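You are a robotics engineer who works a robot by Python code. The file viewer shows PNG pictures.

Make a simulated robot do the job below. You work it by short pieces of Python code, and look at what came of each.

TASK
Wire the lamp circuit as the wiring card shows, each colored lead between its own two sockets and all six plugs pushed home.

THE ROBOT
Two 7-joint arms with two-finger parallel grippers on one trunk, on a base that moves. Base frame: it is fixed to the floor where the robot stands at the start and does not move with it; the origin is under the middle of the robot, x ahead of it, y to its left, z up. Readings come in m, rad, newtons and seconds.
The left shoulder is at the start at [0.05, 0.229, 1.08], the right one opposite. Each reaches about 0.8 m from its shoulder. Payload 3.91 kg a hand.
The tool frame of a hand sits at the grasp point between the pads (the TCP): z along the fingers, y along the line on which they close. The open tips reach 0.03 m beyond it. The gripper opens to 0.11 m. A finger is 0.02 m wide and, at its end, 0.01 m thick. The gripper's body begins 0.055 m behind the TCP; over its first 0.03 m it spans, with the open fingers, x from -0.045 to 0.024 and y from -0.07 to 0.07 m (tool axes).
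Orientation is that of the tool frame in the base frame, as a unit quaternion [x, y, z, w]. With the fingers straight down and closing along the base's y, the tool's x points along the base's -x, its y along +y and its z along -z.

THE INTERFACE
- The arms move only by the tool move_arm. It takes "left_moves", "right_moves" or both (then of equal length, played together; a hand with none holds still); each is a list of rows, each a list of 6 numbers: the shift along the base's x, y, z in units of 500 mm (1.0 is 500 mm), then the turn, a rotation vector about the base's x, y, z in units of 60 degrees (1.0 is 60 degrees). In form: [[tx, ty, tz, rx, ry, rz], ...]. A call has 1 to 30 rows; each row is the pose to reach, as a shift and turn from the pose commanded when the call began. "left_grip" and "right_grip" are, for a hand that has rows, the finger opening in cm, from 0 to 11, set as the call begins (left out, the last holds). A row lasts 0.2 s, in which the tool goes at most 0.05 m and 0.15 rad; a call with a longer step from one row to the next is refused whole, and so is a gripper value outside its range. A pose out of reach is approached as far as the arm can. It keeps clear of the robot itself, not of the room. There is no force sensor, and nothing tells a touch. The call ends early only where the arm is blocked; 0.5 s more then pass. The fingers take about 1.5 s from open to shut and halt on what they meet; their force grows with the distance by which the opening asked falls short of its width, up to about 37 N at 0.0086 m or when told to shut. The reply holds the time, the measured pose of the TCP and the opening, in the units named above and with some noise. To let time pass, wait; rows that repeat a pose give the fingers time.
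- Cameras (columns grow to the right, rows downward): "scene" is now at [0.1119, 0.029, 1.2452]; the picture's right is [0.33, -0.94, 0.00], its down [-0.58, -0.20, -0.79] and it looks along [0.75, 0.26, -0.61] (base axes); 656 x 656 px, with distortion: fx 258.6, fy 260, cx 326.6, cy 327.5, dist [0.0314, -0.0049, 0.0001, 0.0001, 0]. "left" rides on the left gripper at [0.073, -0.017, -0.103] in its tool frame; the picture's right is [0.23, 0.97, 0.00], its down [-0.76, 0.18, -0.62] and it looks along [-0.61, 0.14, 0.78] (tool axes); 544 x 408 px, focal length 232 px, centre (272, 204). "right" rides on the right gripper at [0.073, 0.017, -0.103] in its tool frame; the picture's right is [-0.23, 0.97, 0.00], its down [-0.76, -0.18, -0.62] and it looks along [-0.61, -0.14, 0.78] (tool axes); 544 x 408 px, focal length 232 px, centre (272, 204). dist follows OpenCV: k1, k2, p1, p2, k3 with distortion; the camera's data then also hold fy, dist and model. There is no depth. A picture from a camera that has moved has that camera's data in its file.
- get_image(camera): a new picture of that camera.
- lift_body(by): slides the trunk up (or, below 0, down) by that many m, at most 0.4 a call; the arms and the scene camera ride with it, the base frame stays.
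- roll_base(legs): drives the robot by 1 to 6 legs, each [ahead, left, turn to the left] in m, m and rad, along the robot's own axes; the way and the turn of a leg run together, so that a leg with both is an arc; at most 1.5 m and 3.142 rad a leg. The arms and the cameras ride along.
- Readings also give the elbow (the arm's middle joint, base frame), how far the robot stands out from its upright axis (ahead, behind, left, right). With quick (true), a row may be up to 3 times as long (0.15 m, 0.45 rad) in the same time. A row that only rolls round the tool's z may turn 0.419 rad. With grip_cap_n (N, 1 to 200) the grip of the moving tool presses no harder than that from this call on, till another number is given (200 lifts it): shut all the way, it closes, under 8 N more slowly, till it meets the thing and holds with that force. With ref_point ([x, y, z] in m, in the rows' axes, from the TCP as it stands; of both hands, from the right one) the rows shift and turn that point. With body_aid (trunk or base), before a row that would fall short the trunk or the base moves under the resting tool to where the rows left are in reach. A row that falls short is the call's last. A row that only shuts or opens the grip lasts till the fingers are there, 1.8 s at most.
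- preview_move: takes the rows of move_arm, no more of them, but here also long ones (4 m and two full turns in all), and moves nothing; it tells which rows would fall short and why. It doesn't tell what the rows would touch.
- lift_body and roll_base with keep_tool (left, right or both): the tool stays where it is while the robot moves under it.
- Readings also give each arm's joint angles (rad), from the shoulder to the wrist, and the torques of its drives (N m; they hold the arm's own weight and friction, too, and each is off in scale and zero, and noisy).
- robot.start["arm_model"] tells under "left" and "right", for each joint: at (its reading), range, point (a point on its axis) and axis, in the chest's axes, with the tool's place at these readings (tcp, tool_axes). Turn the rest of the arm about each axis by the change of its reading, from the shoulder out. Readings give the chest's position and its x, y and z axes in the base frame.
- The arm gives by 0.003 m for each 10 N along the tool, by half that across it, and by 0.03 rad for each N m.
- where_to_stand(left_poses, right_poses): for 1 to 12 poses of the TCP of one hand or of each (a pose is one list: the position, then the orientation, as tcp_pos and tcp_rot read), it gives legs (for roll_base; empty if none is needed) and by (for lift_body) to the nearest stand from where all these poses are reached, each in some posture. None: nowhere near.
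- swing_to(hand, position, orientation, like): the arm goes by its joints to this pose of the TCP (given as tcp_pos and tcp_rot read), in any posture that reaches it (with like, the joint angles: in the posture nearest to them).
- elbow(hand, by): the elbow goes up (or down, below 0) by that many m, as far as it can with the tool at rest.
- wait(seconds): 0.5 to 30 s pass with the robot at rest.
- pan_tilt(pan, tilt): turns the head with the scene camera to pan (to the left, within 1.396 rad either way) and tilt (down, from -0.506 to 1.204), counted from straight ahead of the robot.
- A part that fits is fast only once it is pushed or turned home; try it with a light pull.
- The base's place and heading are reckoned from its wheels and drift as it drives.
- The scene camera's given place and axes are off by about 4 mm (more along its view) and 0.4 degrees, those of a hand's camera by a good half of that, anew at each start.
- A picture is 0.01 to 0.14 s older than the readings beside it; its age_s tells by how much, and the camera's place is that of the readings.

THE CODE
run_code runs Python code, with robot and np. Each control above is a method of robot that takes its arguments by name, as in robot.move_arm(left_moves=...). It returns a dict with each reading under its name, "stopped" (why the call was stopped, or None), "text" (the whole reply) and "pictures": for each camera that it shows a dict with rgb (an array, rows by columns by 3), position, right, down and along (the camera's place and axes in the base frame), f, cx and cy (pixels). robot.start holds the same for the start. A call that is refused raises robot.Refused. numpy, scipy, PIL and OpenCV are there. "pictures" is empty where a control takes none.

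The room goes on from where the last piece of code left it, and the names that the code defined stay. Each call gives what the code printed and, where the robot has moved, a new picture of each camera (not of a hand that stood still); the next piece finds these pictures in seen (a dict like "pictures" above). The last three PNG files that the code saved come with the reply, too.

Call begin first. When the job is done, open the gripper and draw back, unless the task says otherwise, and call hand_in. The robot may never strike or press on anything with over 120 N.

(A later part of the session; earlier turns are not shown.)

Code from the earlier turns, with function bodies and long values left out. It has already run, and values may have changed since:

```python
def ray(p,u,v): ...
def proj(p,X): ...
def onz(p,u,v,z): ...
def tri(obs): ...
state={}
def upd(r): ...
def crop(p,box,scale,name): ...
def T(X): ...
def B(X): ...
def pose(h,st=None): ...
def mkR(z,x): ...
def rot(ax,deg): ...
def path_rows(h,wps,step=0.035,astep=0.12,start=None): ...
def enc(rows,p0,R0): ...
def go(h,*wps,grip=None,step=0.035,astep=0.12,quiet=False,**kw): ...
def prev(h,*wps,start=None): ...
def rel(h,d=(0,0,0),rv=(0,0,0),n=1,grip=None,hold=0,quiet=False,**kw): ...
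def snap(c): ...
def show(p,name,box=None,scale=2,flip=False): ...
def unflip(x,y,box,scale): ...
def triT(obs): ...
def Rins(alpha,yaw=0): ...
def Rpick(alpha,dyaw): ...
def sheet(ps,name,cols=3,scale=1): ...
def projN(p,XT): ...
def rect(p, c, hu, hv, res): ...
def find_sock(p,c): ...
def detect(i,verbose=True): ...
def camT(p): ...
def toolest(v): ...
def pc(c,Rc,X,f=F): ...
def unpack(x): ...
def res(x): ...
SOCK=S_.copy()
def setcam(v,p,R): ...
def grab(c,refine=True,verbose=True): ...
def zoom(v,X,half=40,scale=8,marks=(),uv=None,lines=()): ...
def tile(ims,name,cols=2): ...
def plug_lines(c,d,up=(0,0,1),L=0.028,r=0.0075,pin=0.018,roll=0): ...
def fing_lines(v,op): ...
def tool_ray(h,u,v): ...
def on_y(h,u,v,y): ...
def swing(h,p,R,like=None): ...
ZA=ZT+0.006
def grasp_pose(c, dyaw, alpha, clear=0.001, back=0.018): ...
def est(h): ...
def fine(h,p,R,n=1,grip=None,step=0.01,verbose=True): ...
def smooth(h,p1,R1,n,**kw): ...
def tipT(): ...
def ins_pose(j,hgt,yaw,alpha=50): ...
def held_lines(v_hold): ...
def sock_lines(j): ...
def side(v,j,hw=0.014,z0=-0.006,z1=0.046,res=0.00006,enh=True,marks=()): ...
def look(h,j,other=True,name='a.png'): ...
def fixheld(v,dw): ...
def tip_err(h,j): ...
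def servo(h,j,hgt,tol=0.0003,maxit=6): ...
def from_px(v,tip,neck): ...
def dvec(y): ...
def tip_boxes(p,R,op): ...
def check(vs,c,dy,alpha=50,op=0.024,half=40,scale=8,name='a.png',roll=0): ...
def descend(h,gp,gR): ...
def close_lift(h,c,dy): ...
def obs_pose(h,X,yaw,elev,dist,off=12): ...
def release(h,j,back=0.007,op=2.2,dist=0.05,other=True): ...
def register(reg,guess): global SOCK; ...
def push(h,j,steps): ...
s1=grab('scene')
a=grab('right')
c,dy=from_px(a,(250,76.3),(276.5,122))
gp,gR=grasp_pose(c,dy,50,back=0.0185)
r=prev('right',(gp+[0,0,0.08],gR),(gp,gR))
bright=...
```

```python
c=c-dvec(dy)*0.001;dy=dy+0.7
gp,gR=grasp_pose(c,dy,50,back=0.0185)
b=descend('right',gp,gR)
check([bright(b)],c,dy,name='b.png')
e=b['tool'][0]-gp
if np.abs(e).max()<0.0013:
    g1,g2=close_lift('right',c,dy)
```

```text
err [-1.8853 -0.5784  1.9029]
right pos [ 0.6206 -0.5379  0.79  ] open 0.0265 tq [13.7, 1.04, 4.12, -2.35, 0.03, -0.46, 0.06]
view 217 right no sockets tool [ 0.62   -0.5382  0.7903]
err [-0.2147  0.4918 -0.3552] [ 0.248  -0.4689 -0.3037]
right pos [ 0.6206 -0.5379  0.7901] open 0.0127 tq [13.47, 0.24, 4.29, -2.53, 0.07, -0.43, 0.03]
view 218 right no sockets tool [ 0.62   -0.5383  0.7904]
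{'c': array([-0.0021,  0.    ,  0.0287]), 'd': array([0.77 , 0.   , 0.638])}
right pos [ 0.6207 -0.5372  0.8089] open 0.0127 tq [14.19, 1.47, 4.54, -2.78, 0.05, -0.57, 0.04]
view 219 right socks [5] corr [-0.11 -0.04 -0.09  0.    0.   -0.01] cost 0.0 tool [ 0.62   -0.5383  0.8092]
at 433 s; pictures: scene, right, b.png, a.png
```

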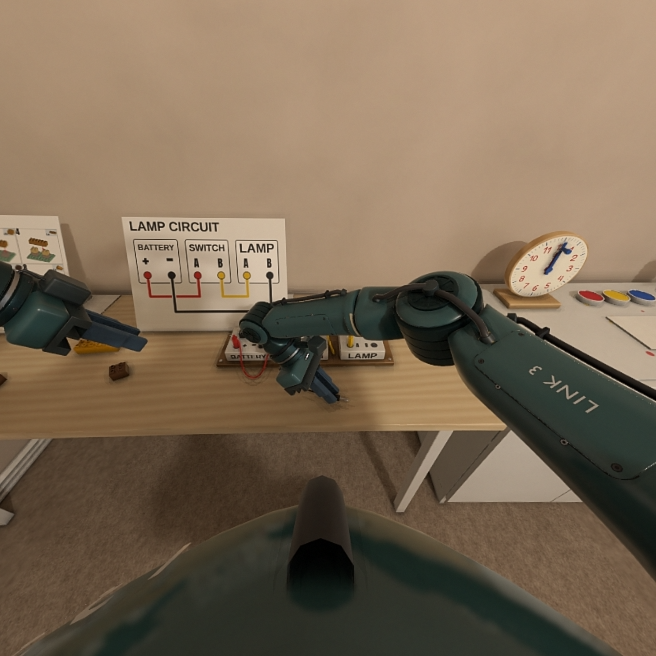

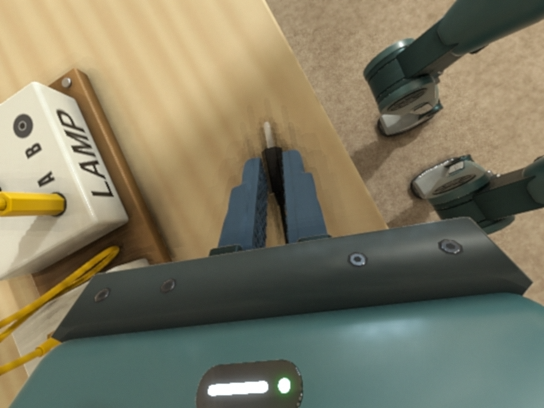

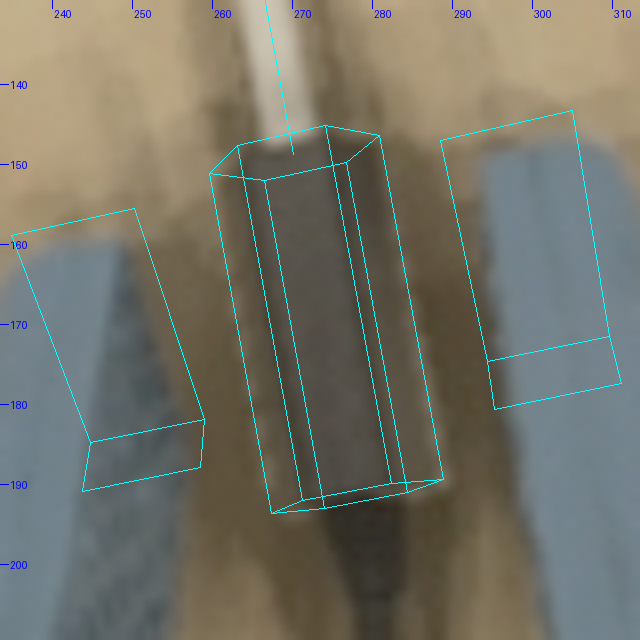

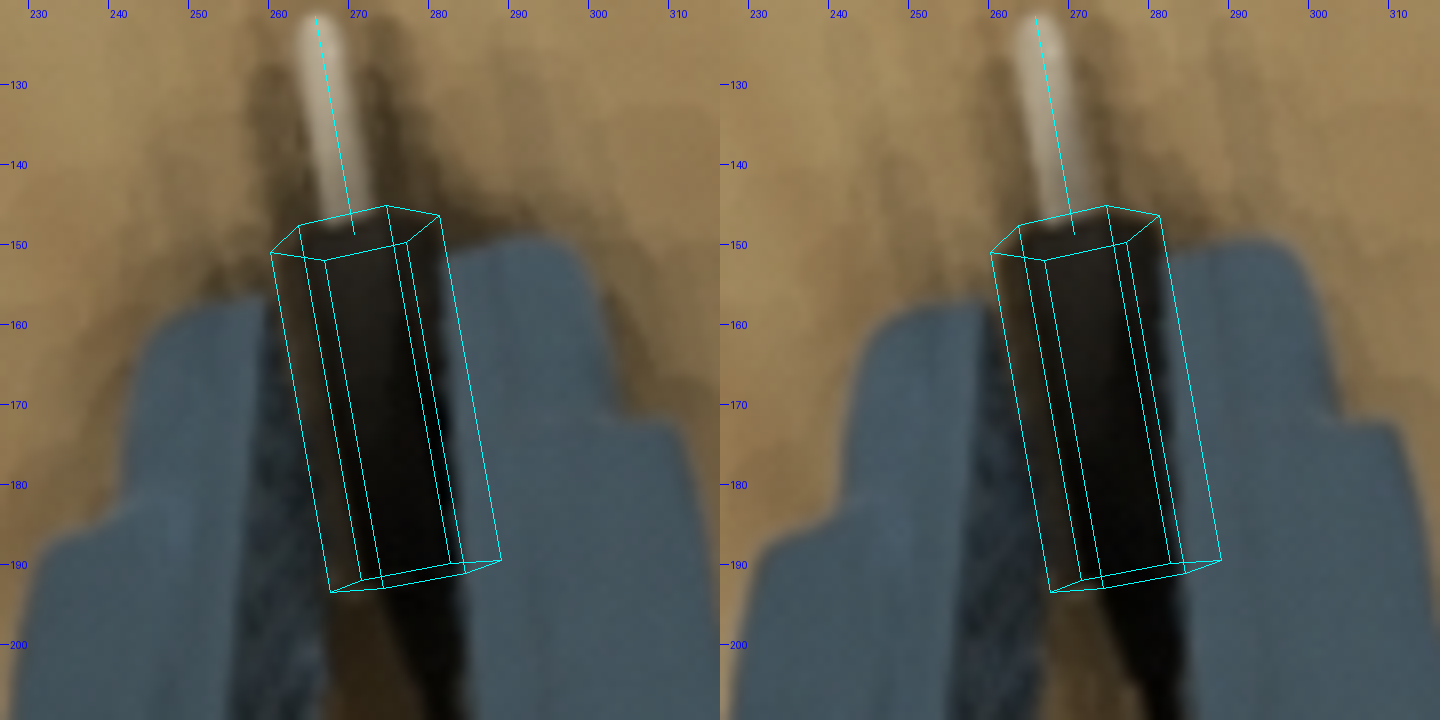

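```python
WP=[([0.62,-0.54,0.87],gR),([0.625,-0.56,0.895],Rins(0,80)),([0.63,-0.61,0.89],Rins(50,100)),([0.67,-0.665,0.875],Rins(50,105))]
p,R=ins_pose(5,0.012,105)
r=prev('right',*WP,(p,R),ins_pose(5,-0.025,105))
go('right',*WP,step=0.012,astep=0.08)
s1=grab('scene');l1=grab('left');tile([zoom(s1,None,88,4,uv=(310,345)),zoom(l1,[0.71,-0.52,0.82],70,5).rotate(180)],'a.png',2)
```

```text
every row is in reach
right pos [ 0.6693 -0.6646  0.8744] err mm [-0.7  0.4 -0.6] rot err deg [-0.   -0.02  0.09] open 0.0127 q [1.264, 0.754, -1.393, 1.379, 2.218, -1.265, -1.41]
view 220 scene
view 221 left no sockets tool [ 0.5781 -0.2378  0.9994]
at 440 s; pictures: scene, right, a.png
```

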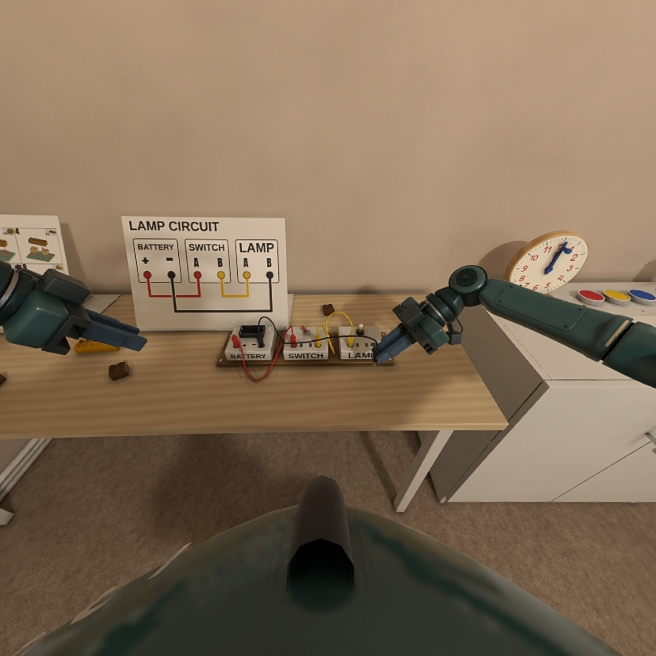

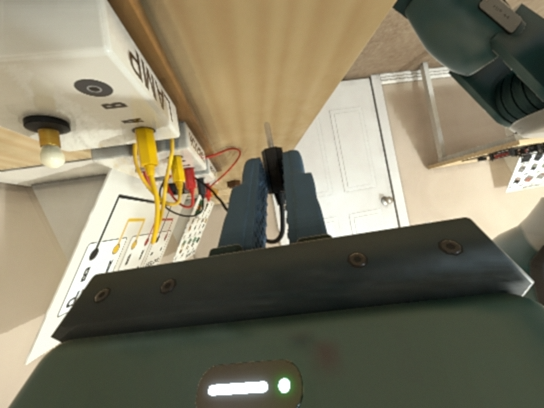

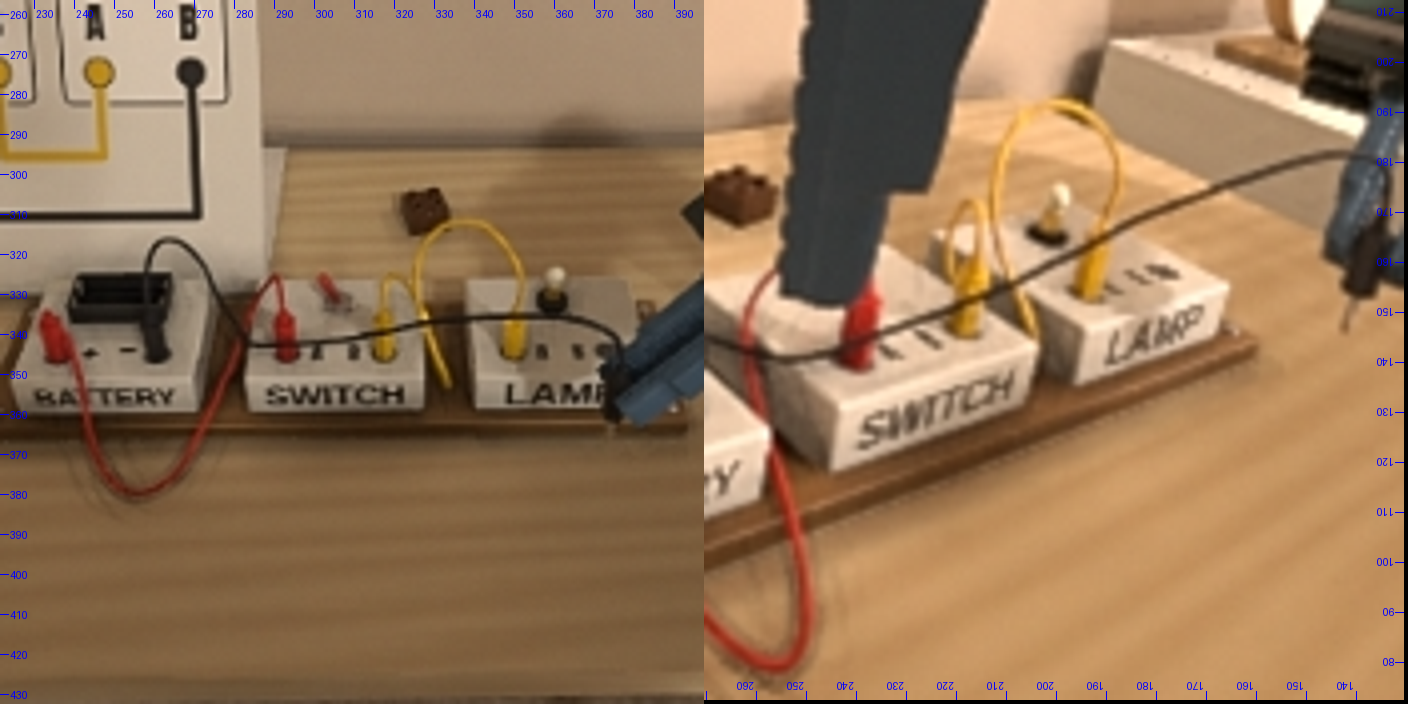

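```python
p,R=ins_pose(5,0.012,108)
go('right',(p+[-0.025,0,0.004],R),(p,R),step=0.008,astep=0.04)
OB=obs_pose('left',SOCK[5]+[0,0,0.01],-12,24,0.27);print(OB[0])
W=[([0.58,-0.45,0.99],Rins(50,-25)),(OB[0]+[-0.02,0.03,0.03],OB[1]),OB]
r=prev('left',*W)
if 'every row' in r['text']:
    go('left',*W,step=0.025)
vs,e,_=look('right',5)
```

```text
right pos [ 0.7624 -0.6827  0.865 ] err mm [2.3 0.  1.3] rot err deg [-0.4  -0.02  0.09] open 0.0127 q [1.347, 0.363, -1.391, 0.56, 2.238, -1.6, -1.756]
[ 0.6371 -0.6183  0.9232]
every row is in reach
left pos [ 0.6378 -0.6202  0.9268] err mm [ 0.7 -1.9  3.6] rot err deg [ 0.29 -0.04 -0.03] open 0.0217 q [1.634, 0.073, -1.799, 1.883, 0.616, -1.47, 1.778]
view 222 right socks [5] corr [-0.49 -0.05  0.07 -0.    0.01  0.  ] cost 0.3 tool [ 0.7616 -0.683   0.8652]
view 223 left socks [5] corr [-0.08  0.21 -0.25  0.01  0.01  0.01] cost 0.2 tool [ 0.6382 -0.6191  0.9264]
model tip - socket mm [ 1.49 -0.72 13.37] dir [ 0.0005 -0.0069 -1.    ] open 0.0127 tq [16.33, 1.57, 4.26, -0.13, 0.84, -0.05, 0.02]
at 447 s; pictures: scene, right, left, a.png
```

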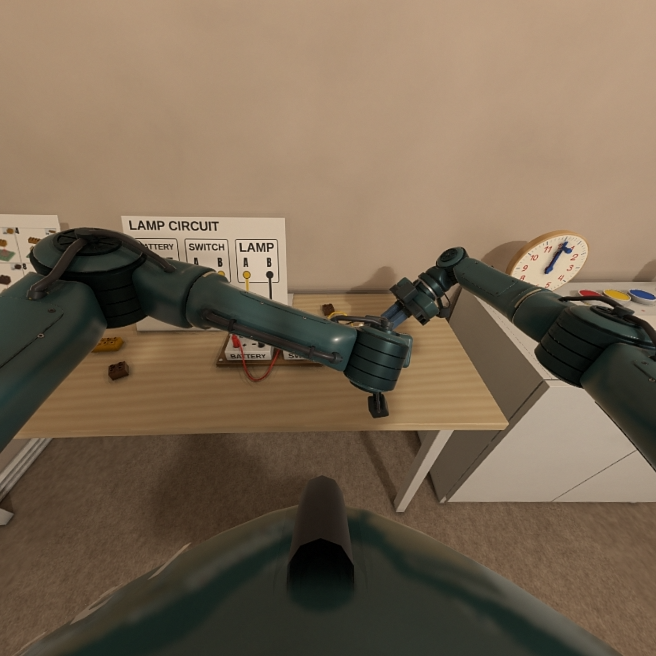

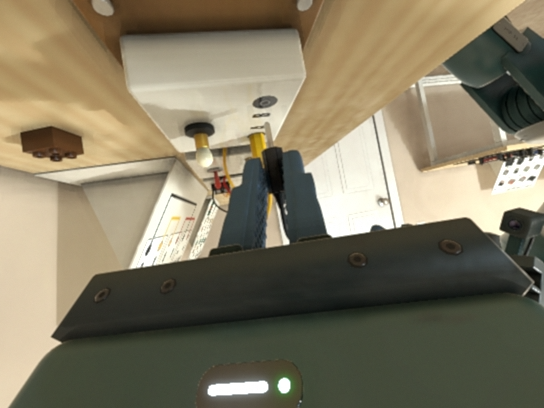

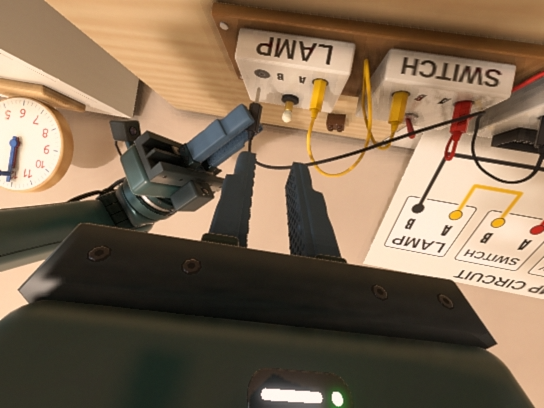

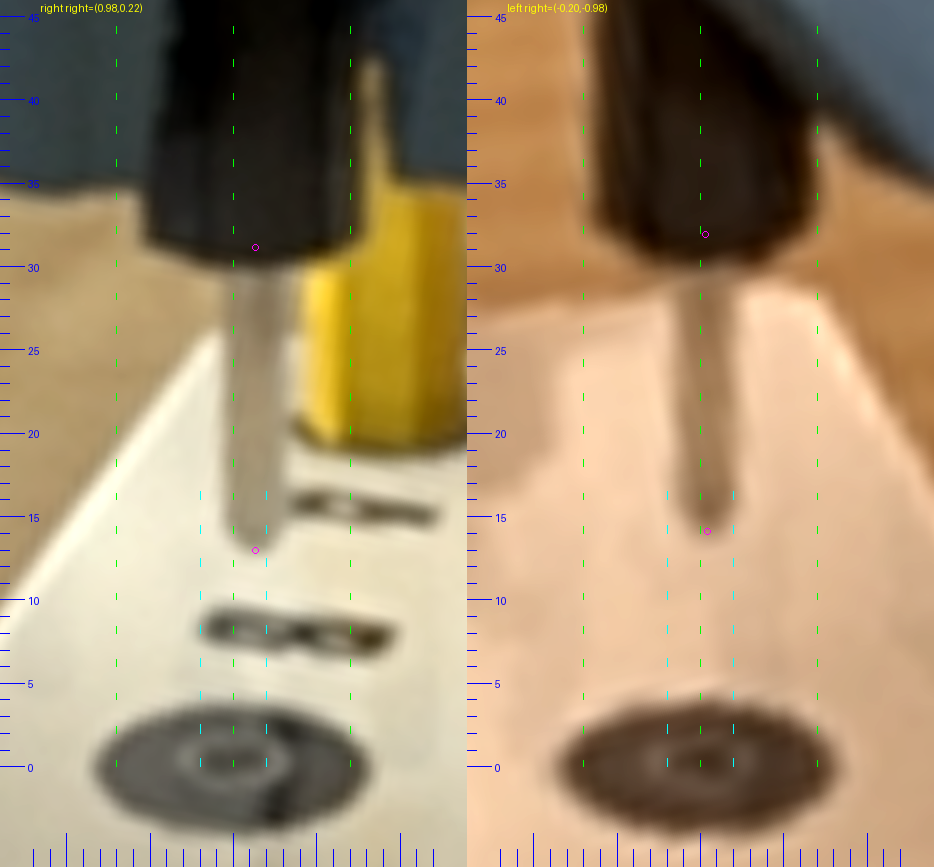

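```python
rel('right',[-0.0013,0.0007,-0.0104],n=4,hold=2,quiet=True)
vs,e,_=look('right',5)
```

```text
view 224 right no sockets tool [ 0.7594 -0.6819  0.8532]
view 225 left no sockets tool [ 0.6383 -0.6194  0.9266]
model tip - socket mm [-0.75  0.43  1.34] dir [ 0.0007 -0.007  -1.    ] open 0.0127 tq [16.25, 2.08, 4.41, 0.14, 0.83, -0.04, 0.04]
at 448 s; pictures: scene, right, a.png
```

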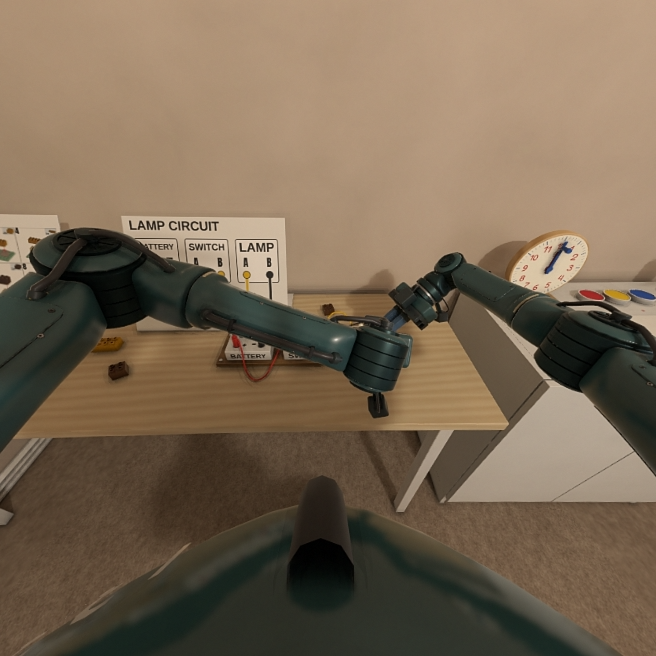

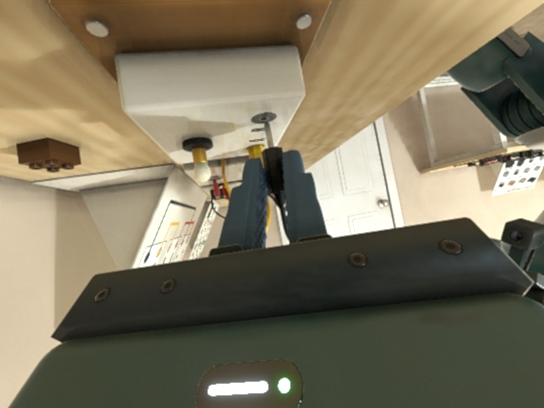

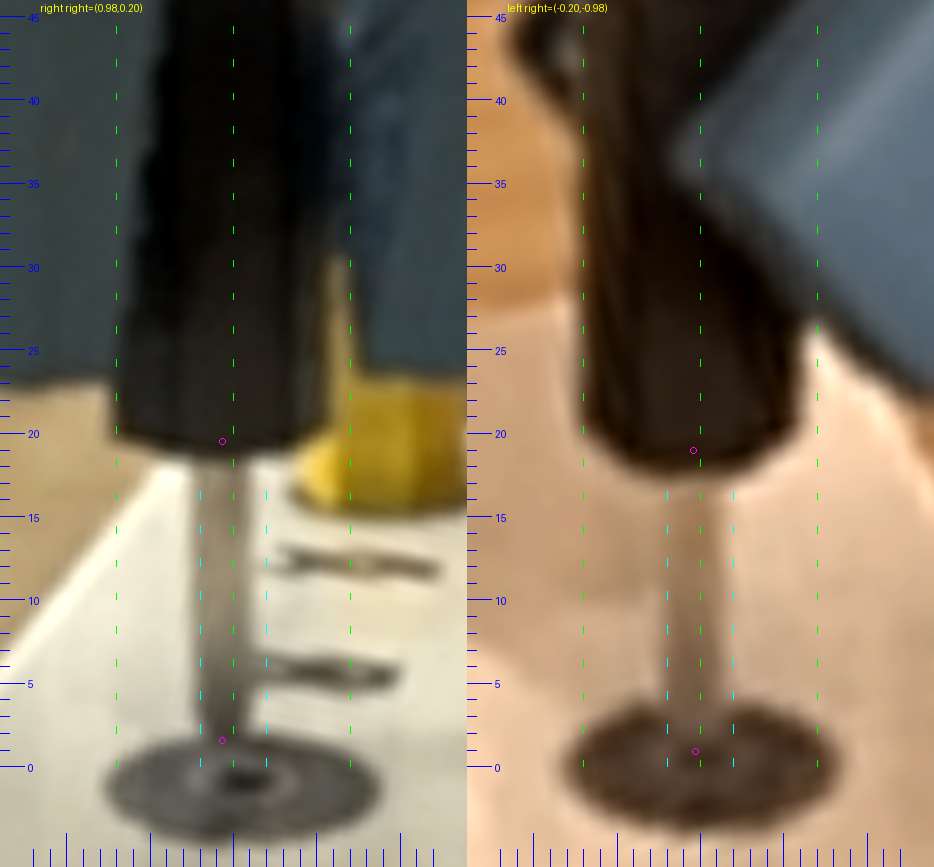

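```python
rel('right',[0.0009,-0.0005,0],n=1,hold=2,quiet=True)
vs,e,_=look('right',5)
```

```text
view 226 right no sockets tool [ 0.7607 -0.6822  0.854 ]
view 227 left no sockets tool [ 0.6383 -0.6194  0.9265]
model tip - socket mm [0.58 0.16 2.13] dir [ 0.0008 -0.007  -1.    ] open 0.0127 tq [16.67, 2.18, 4.25, 0.29, 0.81, -0.04, 0.04]
at 449 s; pictures: scene, a.png
```

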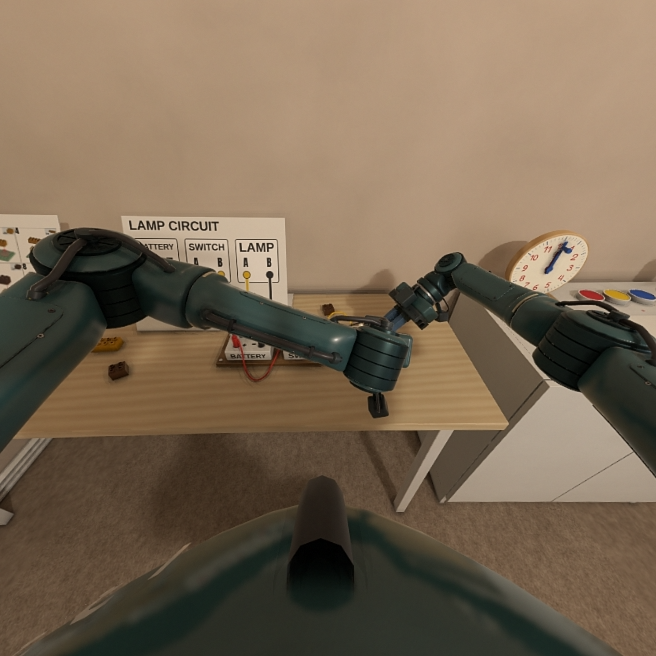

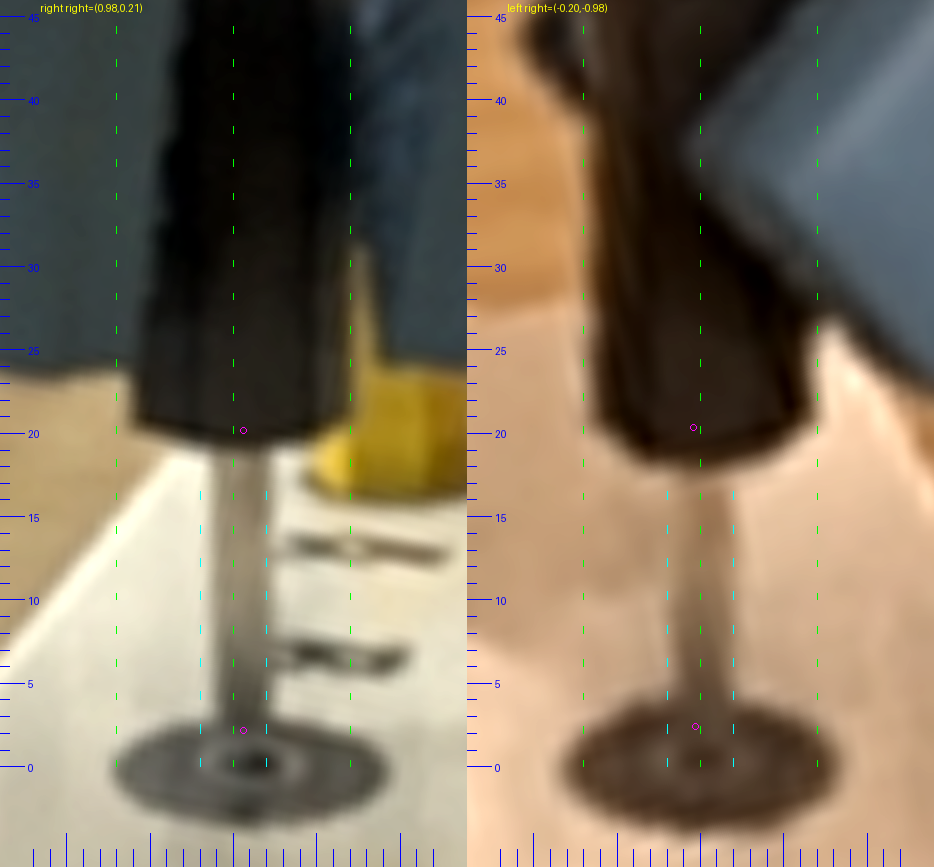

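```python
rel('right',[0.00035,0.00015,-0.0005],n=1,hold=1,quiet=True)
rel('right',[0,0,-0.0045],n=4,hold=2,quiet=True)
vs,e,_=look('right',5)
```

```text
view 228 right no sockets tool [ 0.7618 -0.6819  0.8492]
view 229 left no sockets tool [ 0.6382 -0.6194  0.9266]
model tip - socket mm [ 1.65  0.48 -2.58] dir [ 0.0001 -0.0062 -1.    ] open 0.0127 tq [16.27, 1.59, 4.1, 0.05, 0.73, 0.03, 0.08]
at 451 s; pictures: scene, right, a.png
```

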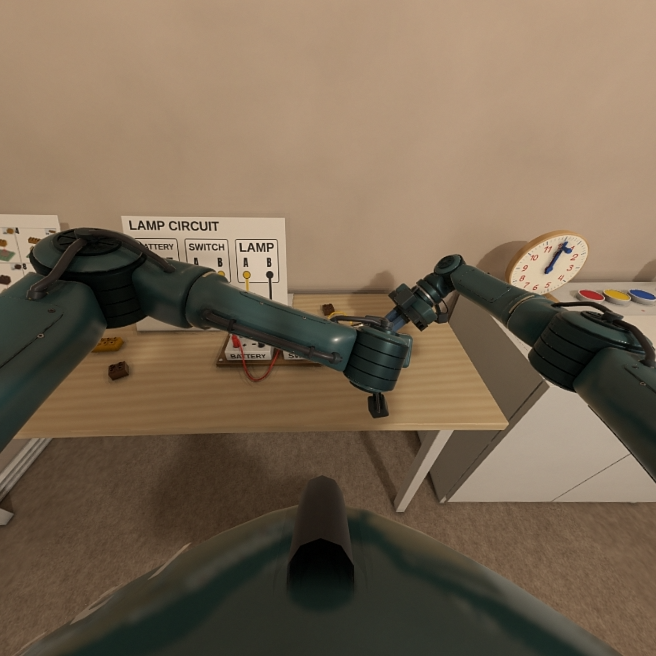

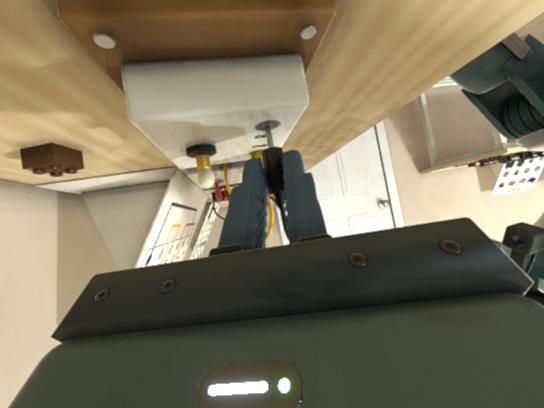

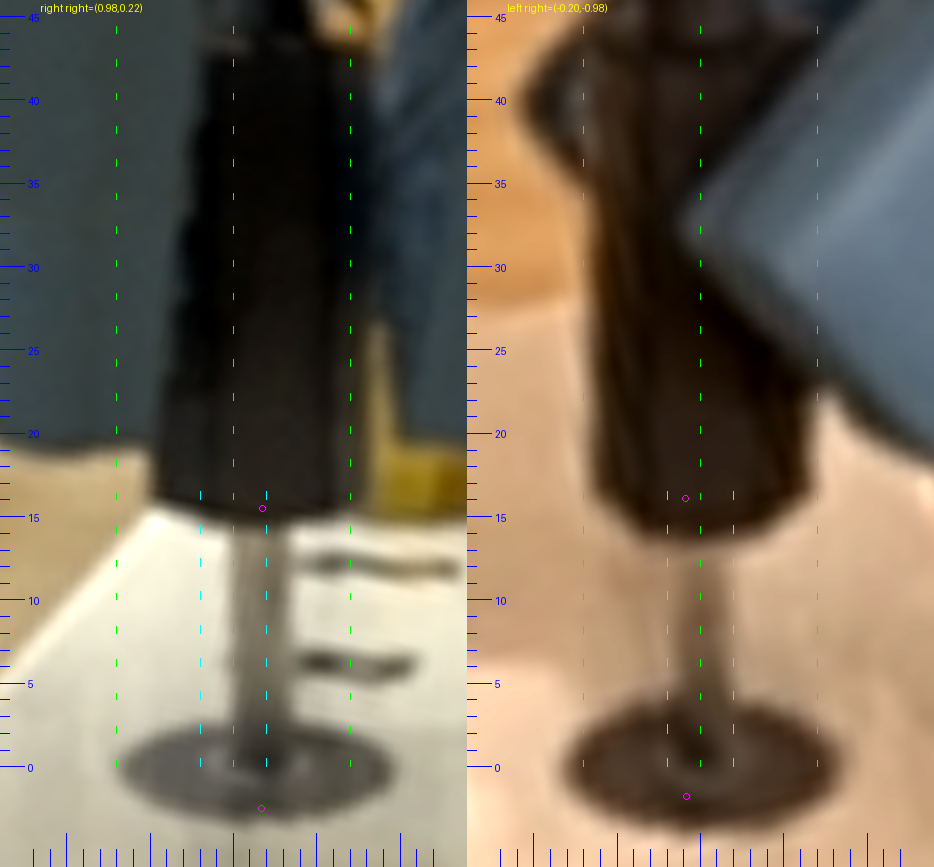

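```python
vs=push('right',5,(0.004,0.005,0.005))
```

```text
view 230 right no sockets tool [ 0.7602 -0.683   0.8454]
view 231 left no sockets tool [ 0.6381 -0.6193  0.9266]
model tip - socket mm [ 0.05 -0.41 -6.33] dir [ 0.0006 -0.0023 -1.    ] open 0.0127 tq [15.17, 3.4, 3.34, -0.28, 0.25, -0.04, 0.06]
view 232 right no sockets tool [ 0.7604 -0.6824  0.842 ]
view 233 left no sockets tool [ 0.6381 -0.6194  0.9266]
model tip - socket mm [ 0.29  0.11 -9.7 ] dir [ 0.0008 -0.0025 -1.    ] open 0.0127 tq [14.88, 2.29, 3.15, -0.13, 0.26, -0.04, 0.06]
view 234 right no sockets tool [ 0.7603 -0.6827  0.8382]
view 235 left no sockets tool [ 0.6379 -0.6194  0.9267]
model tip - socket mm [  0.24  -0.02 -13.5 ] dir [ 0.0021  0.0003 -1.    ] open 0.0127 tq [13.01, 2.12, 2.11, -0.31, -0.26, 0.19, 0.04]
at 454 s; pictures: scene, right, a.png
```

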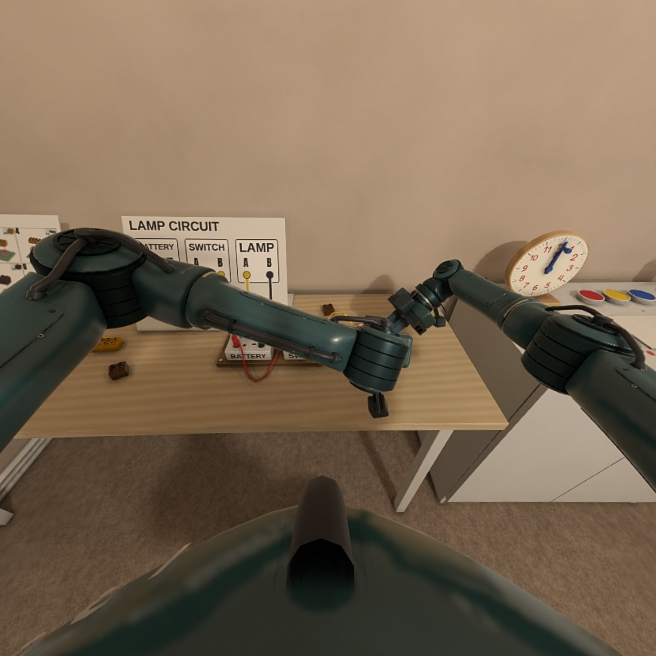

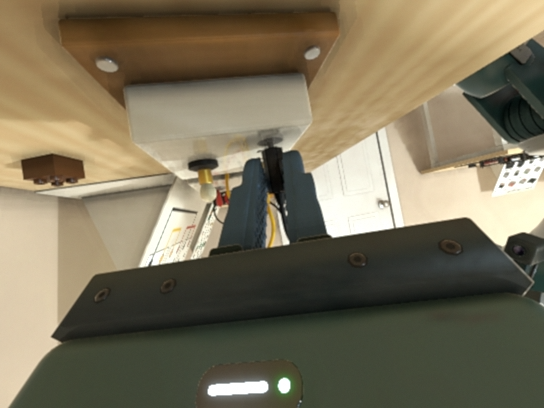

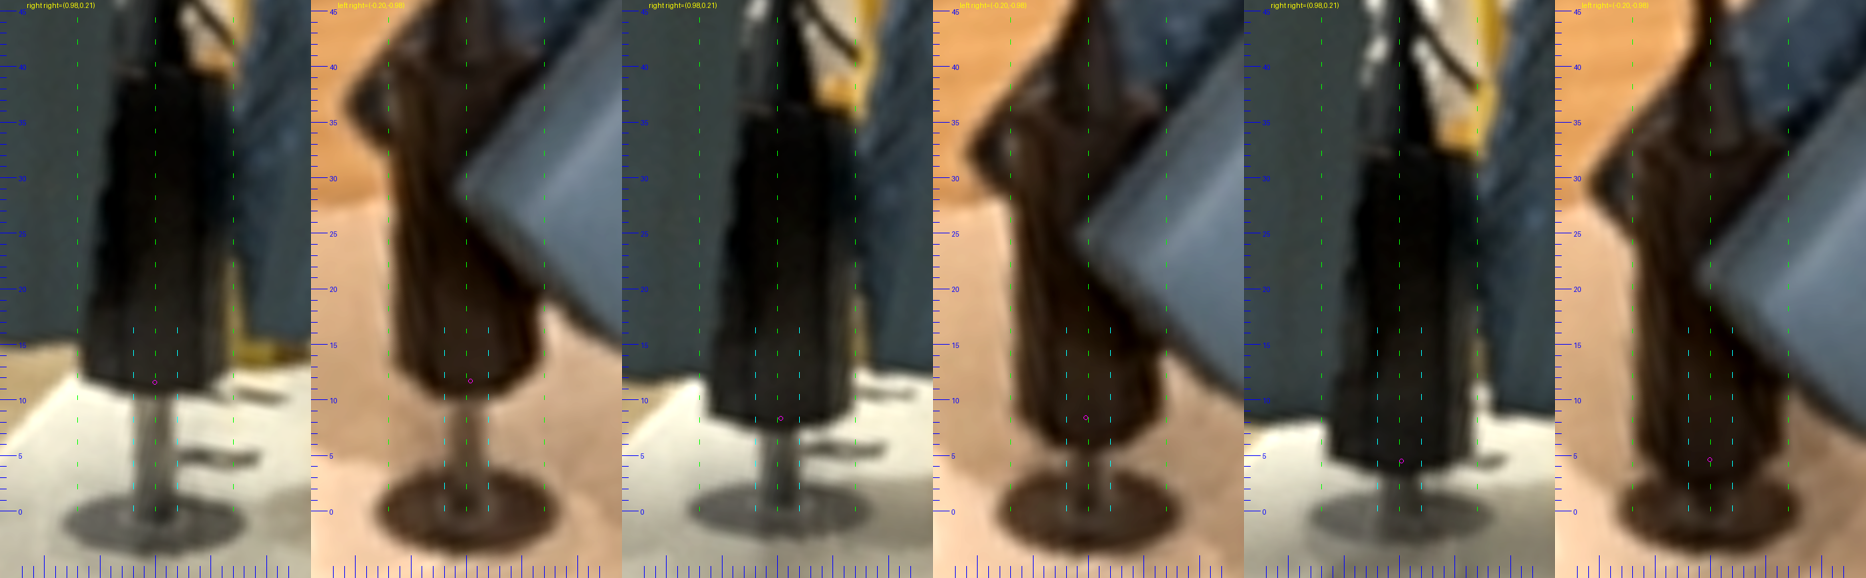

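```python
vs=push('right',5,(0.004,0.003,0.003))
```

```text
view 236 right no sockets tool [ 0.76   -0.6823  0.8348]
view 237 left no sockets tool [ 0.6378 -0.6193  0.9268]
model tip - socket mm [  0.02   0.43 -16.83] dir [ 0.0024  0.0018 -1.    ] open 0.0127 tq [12.76, 2.07, 1.86, -0.1, -0.39, 0.31, 0.08]
view 238 right no sockets tool [ 0.7601 -0.6825  0.833 ]
view 239 left no sockets tool [ 0.6378 -0.6193  0.9269]
model tip - socket mm [ -0.04   0.19 -18.67] dir [ 0.0004  0.0011 -1.    ] open 0.0127 tq [12.31, 2.22, 1.57, -0.68, -0.51, 0.28, 0.05]
view 240 right no sockets tool [ 0.7605 -0.6826  0.8328]
view 241 left no sockets tool [ 0.6373 -0.6191  0.9265]
model tip - socket mm [  0.41   0.35 -18.71] dir [ 0.0018  0.0069 -1.    ] open 0.0127 tq [9.11, 1.74, 0.3, -0.75, -1.32, 0.72, -0.02]
at 458 s; pictures: scene, right, a.png
```

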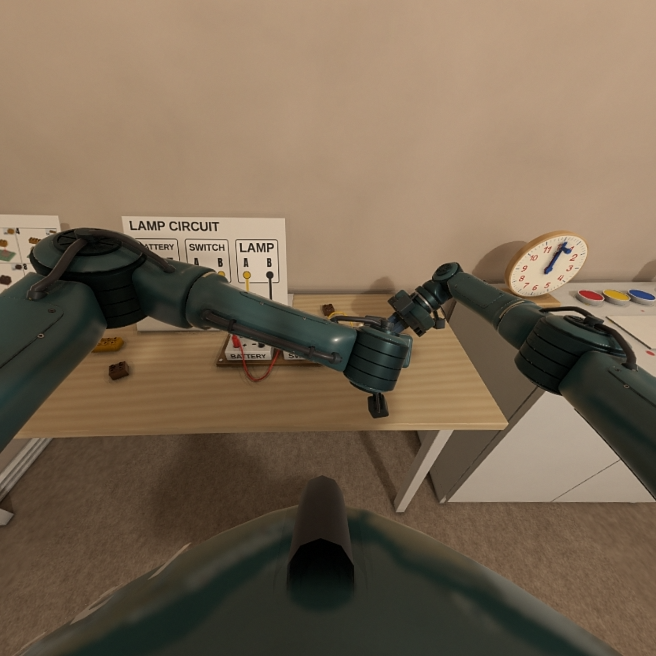

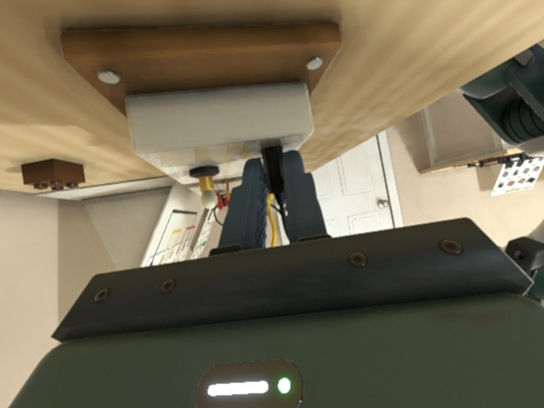

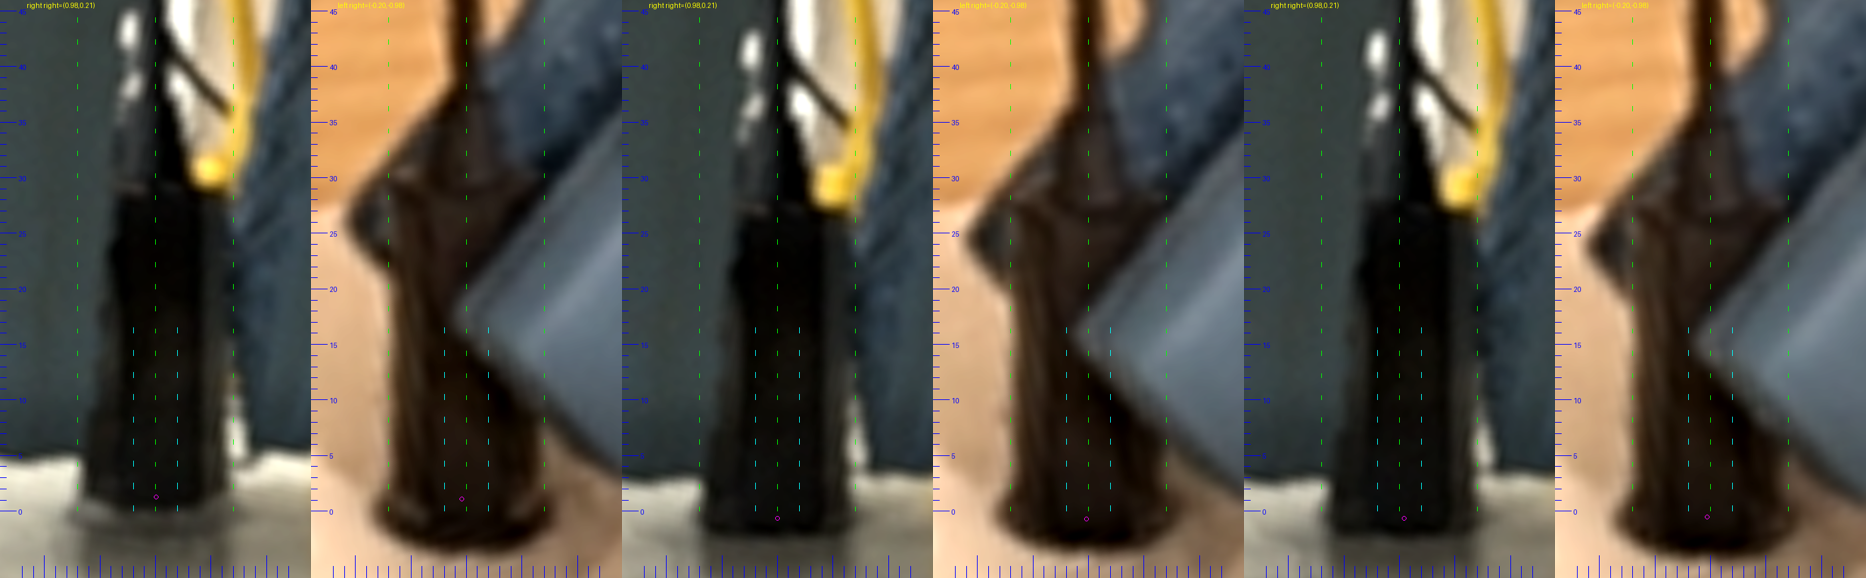

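```python
release('right',5,back=0.007,op=2.2,dist=0.05)
go('right',([0.73,-0.76,0.93],Rins(50,100)),([0.55,-0.86,1.02],Rins(30,50)),step=0.025)
print(state['right_joint angles'])
```

```text
right pos [ 0.7604 -0.6822  0.8337] open 0.0127 tq [14.77, 3.41, 2.78, -0.42, -0.01, -0.12, 0.08]
right pos [ 0.761  -0.6832  0.8335] open 0.0224 tq [16.34, 1.54, 3.88, 0.02, 0.8, -0.06, 0.02]
right pos [ 0.7708 -0.7196  0.8646] open 0.0224 tq [16.39, 1.2, 2.82, -0.82, 0.67, -0.17, 0.02]
view 242 right no sockets tool [ 0.7707 -0.7199  0.8642]
view 243 left no sockets tool [ 0.6381 -0.6187  0.9265]
right pos [ 0.5526 -0.8577  1.0201] err mm [2.6 2.3 0.1] rot err deg [-0.23 -0.31 -0.21] open 0.0224 q [1.595, 1.574, -1.279, 2.126, 1.897, -1.337, -0.312]
[1.595, 1.574, -1.279, 2.126, 1.897, -1.337, -0.312]
at 465 s; pictures: scene, right, a.png
```

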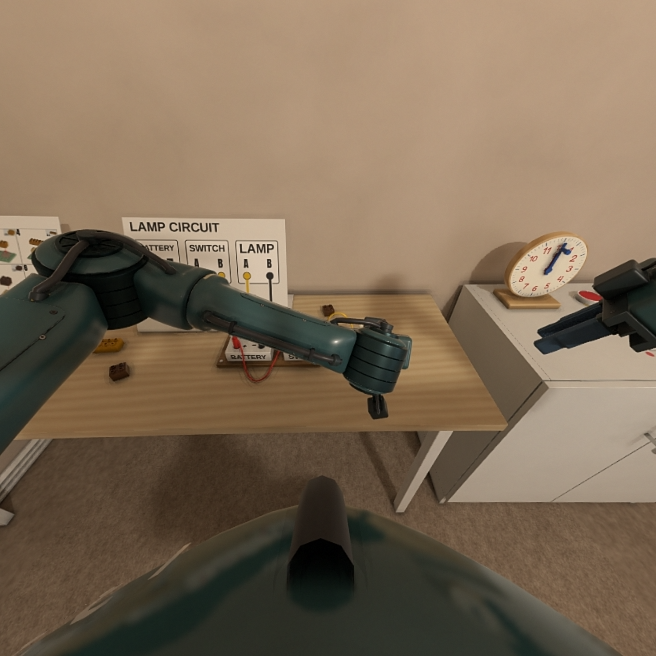

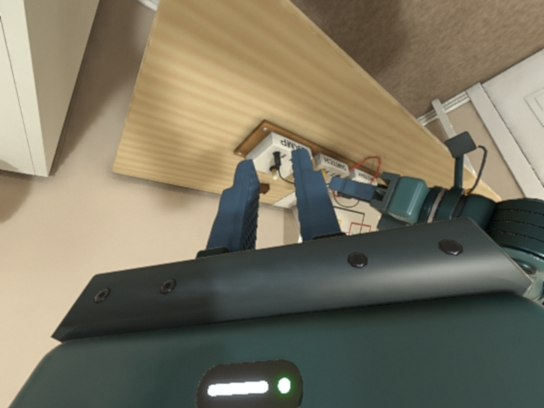

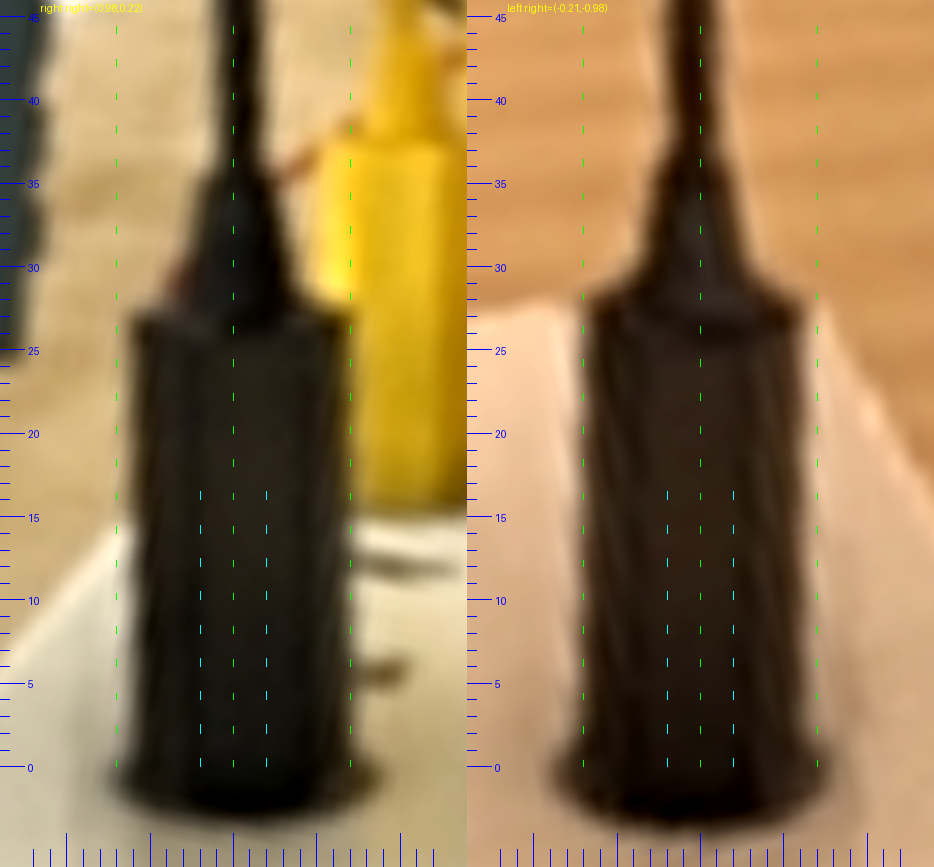

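```python
ims=[];full=[]
for j in(4,2,0):
    X=(SOCK[j]+SOCK[j+1])/2+[0,0,0.005]
    OB=obs_pose('left',X,-10,16,0.23,off=14)
    go('left',OB,step=0.02);upd(robot.wait(seconds=0.5))
    v=grab('left',refine=False);full.append(zoom(v,X+[0,0,0.025],70,4).rotate(180))
    ims=[side(v,j),side(v,j+1)]+ims
tile([i.resize((i.width*2//3,i.height*2//3)) for i in ims],'a.png',6)
tile(full[::-1],'b.png',3)
```

```text
left pos [ 0.6578 -0.5983  0.8844] err mm [-2.4 -1.6 -0.4] rot err deg [-0.29  0.09  0.19] open 0.0217 q [1.539, 0.106, -1.92, 1.861, 0.379, -1.452, 1.887]
view 244 left no sockets tool [ 0.6579 -0.5985  0.885 ]
left pos [ 0.662  -0.458   0.8851] err mm [ 1.7 -1.2  0.3] rot err deg [0.24 0.1  0.22] open 0.0217 q [1.632, 0.56, -2.051, 2.173, 0.246, -1.311, 1.878]
view 245 left no sockets tool [ 0.6623 -0.4565  0.8855]
left pos [ 0.6587 -0.3155  0.8825] err mm [-1.6  1.4 -2.4] rot err deg [-0.24  0.08  0.09] open 0.0217 q [1.684, 1.098, -2.161, 2.283, 0.082, -0.955, 1.717]
view 246 left no sockets tool [ 0.6592 -0.3159  0.8825]
at 472 s; pictures: scene, left, a.png, b.png
```

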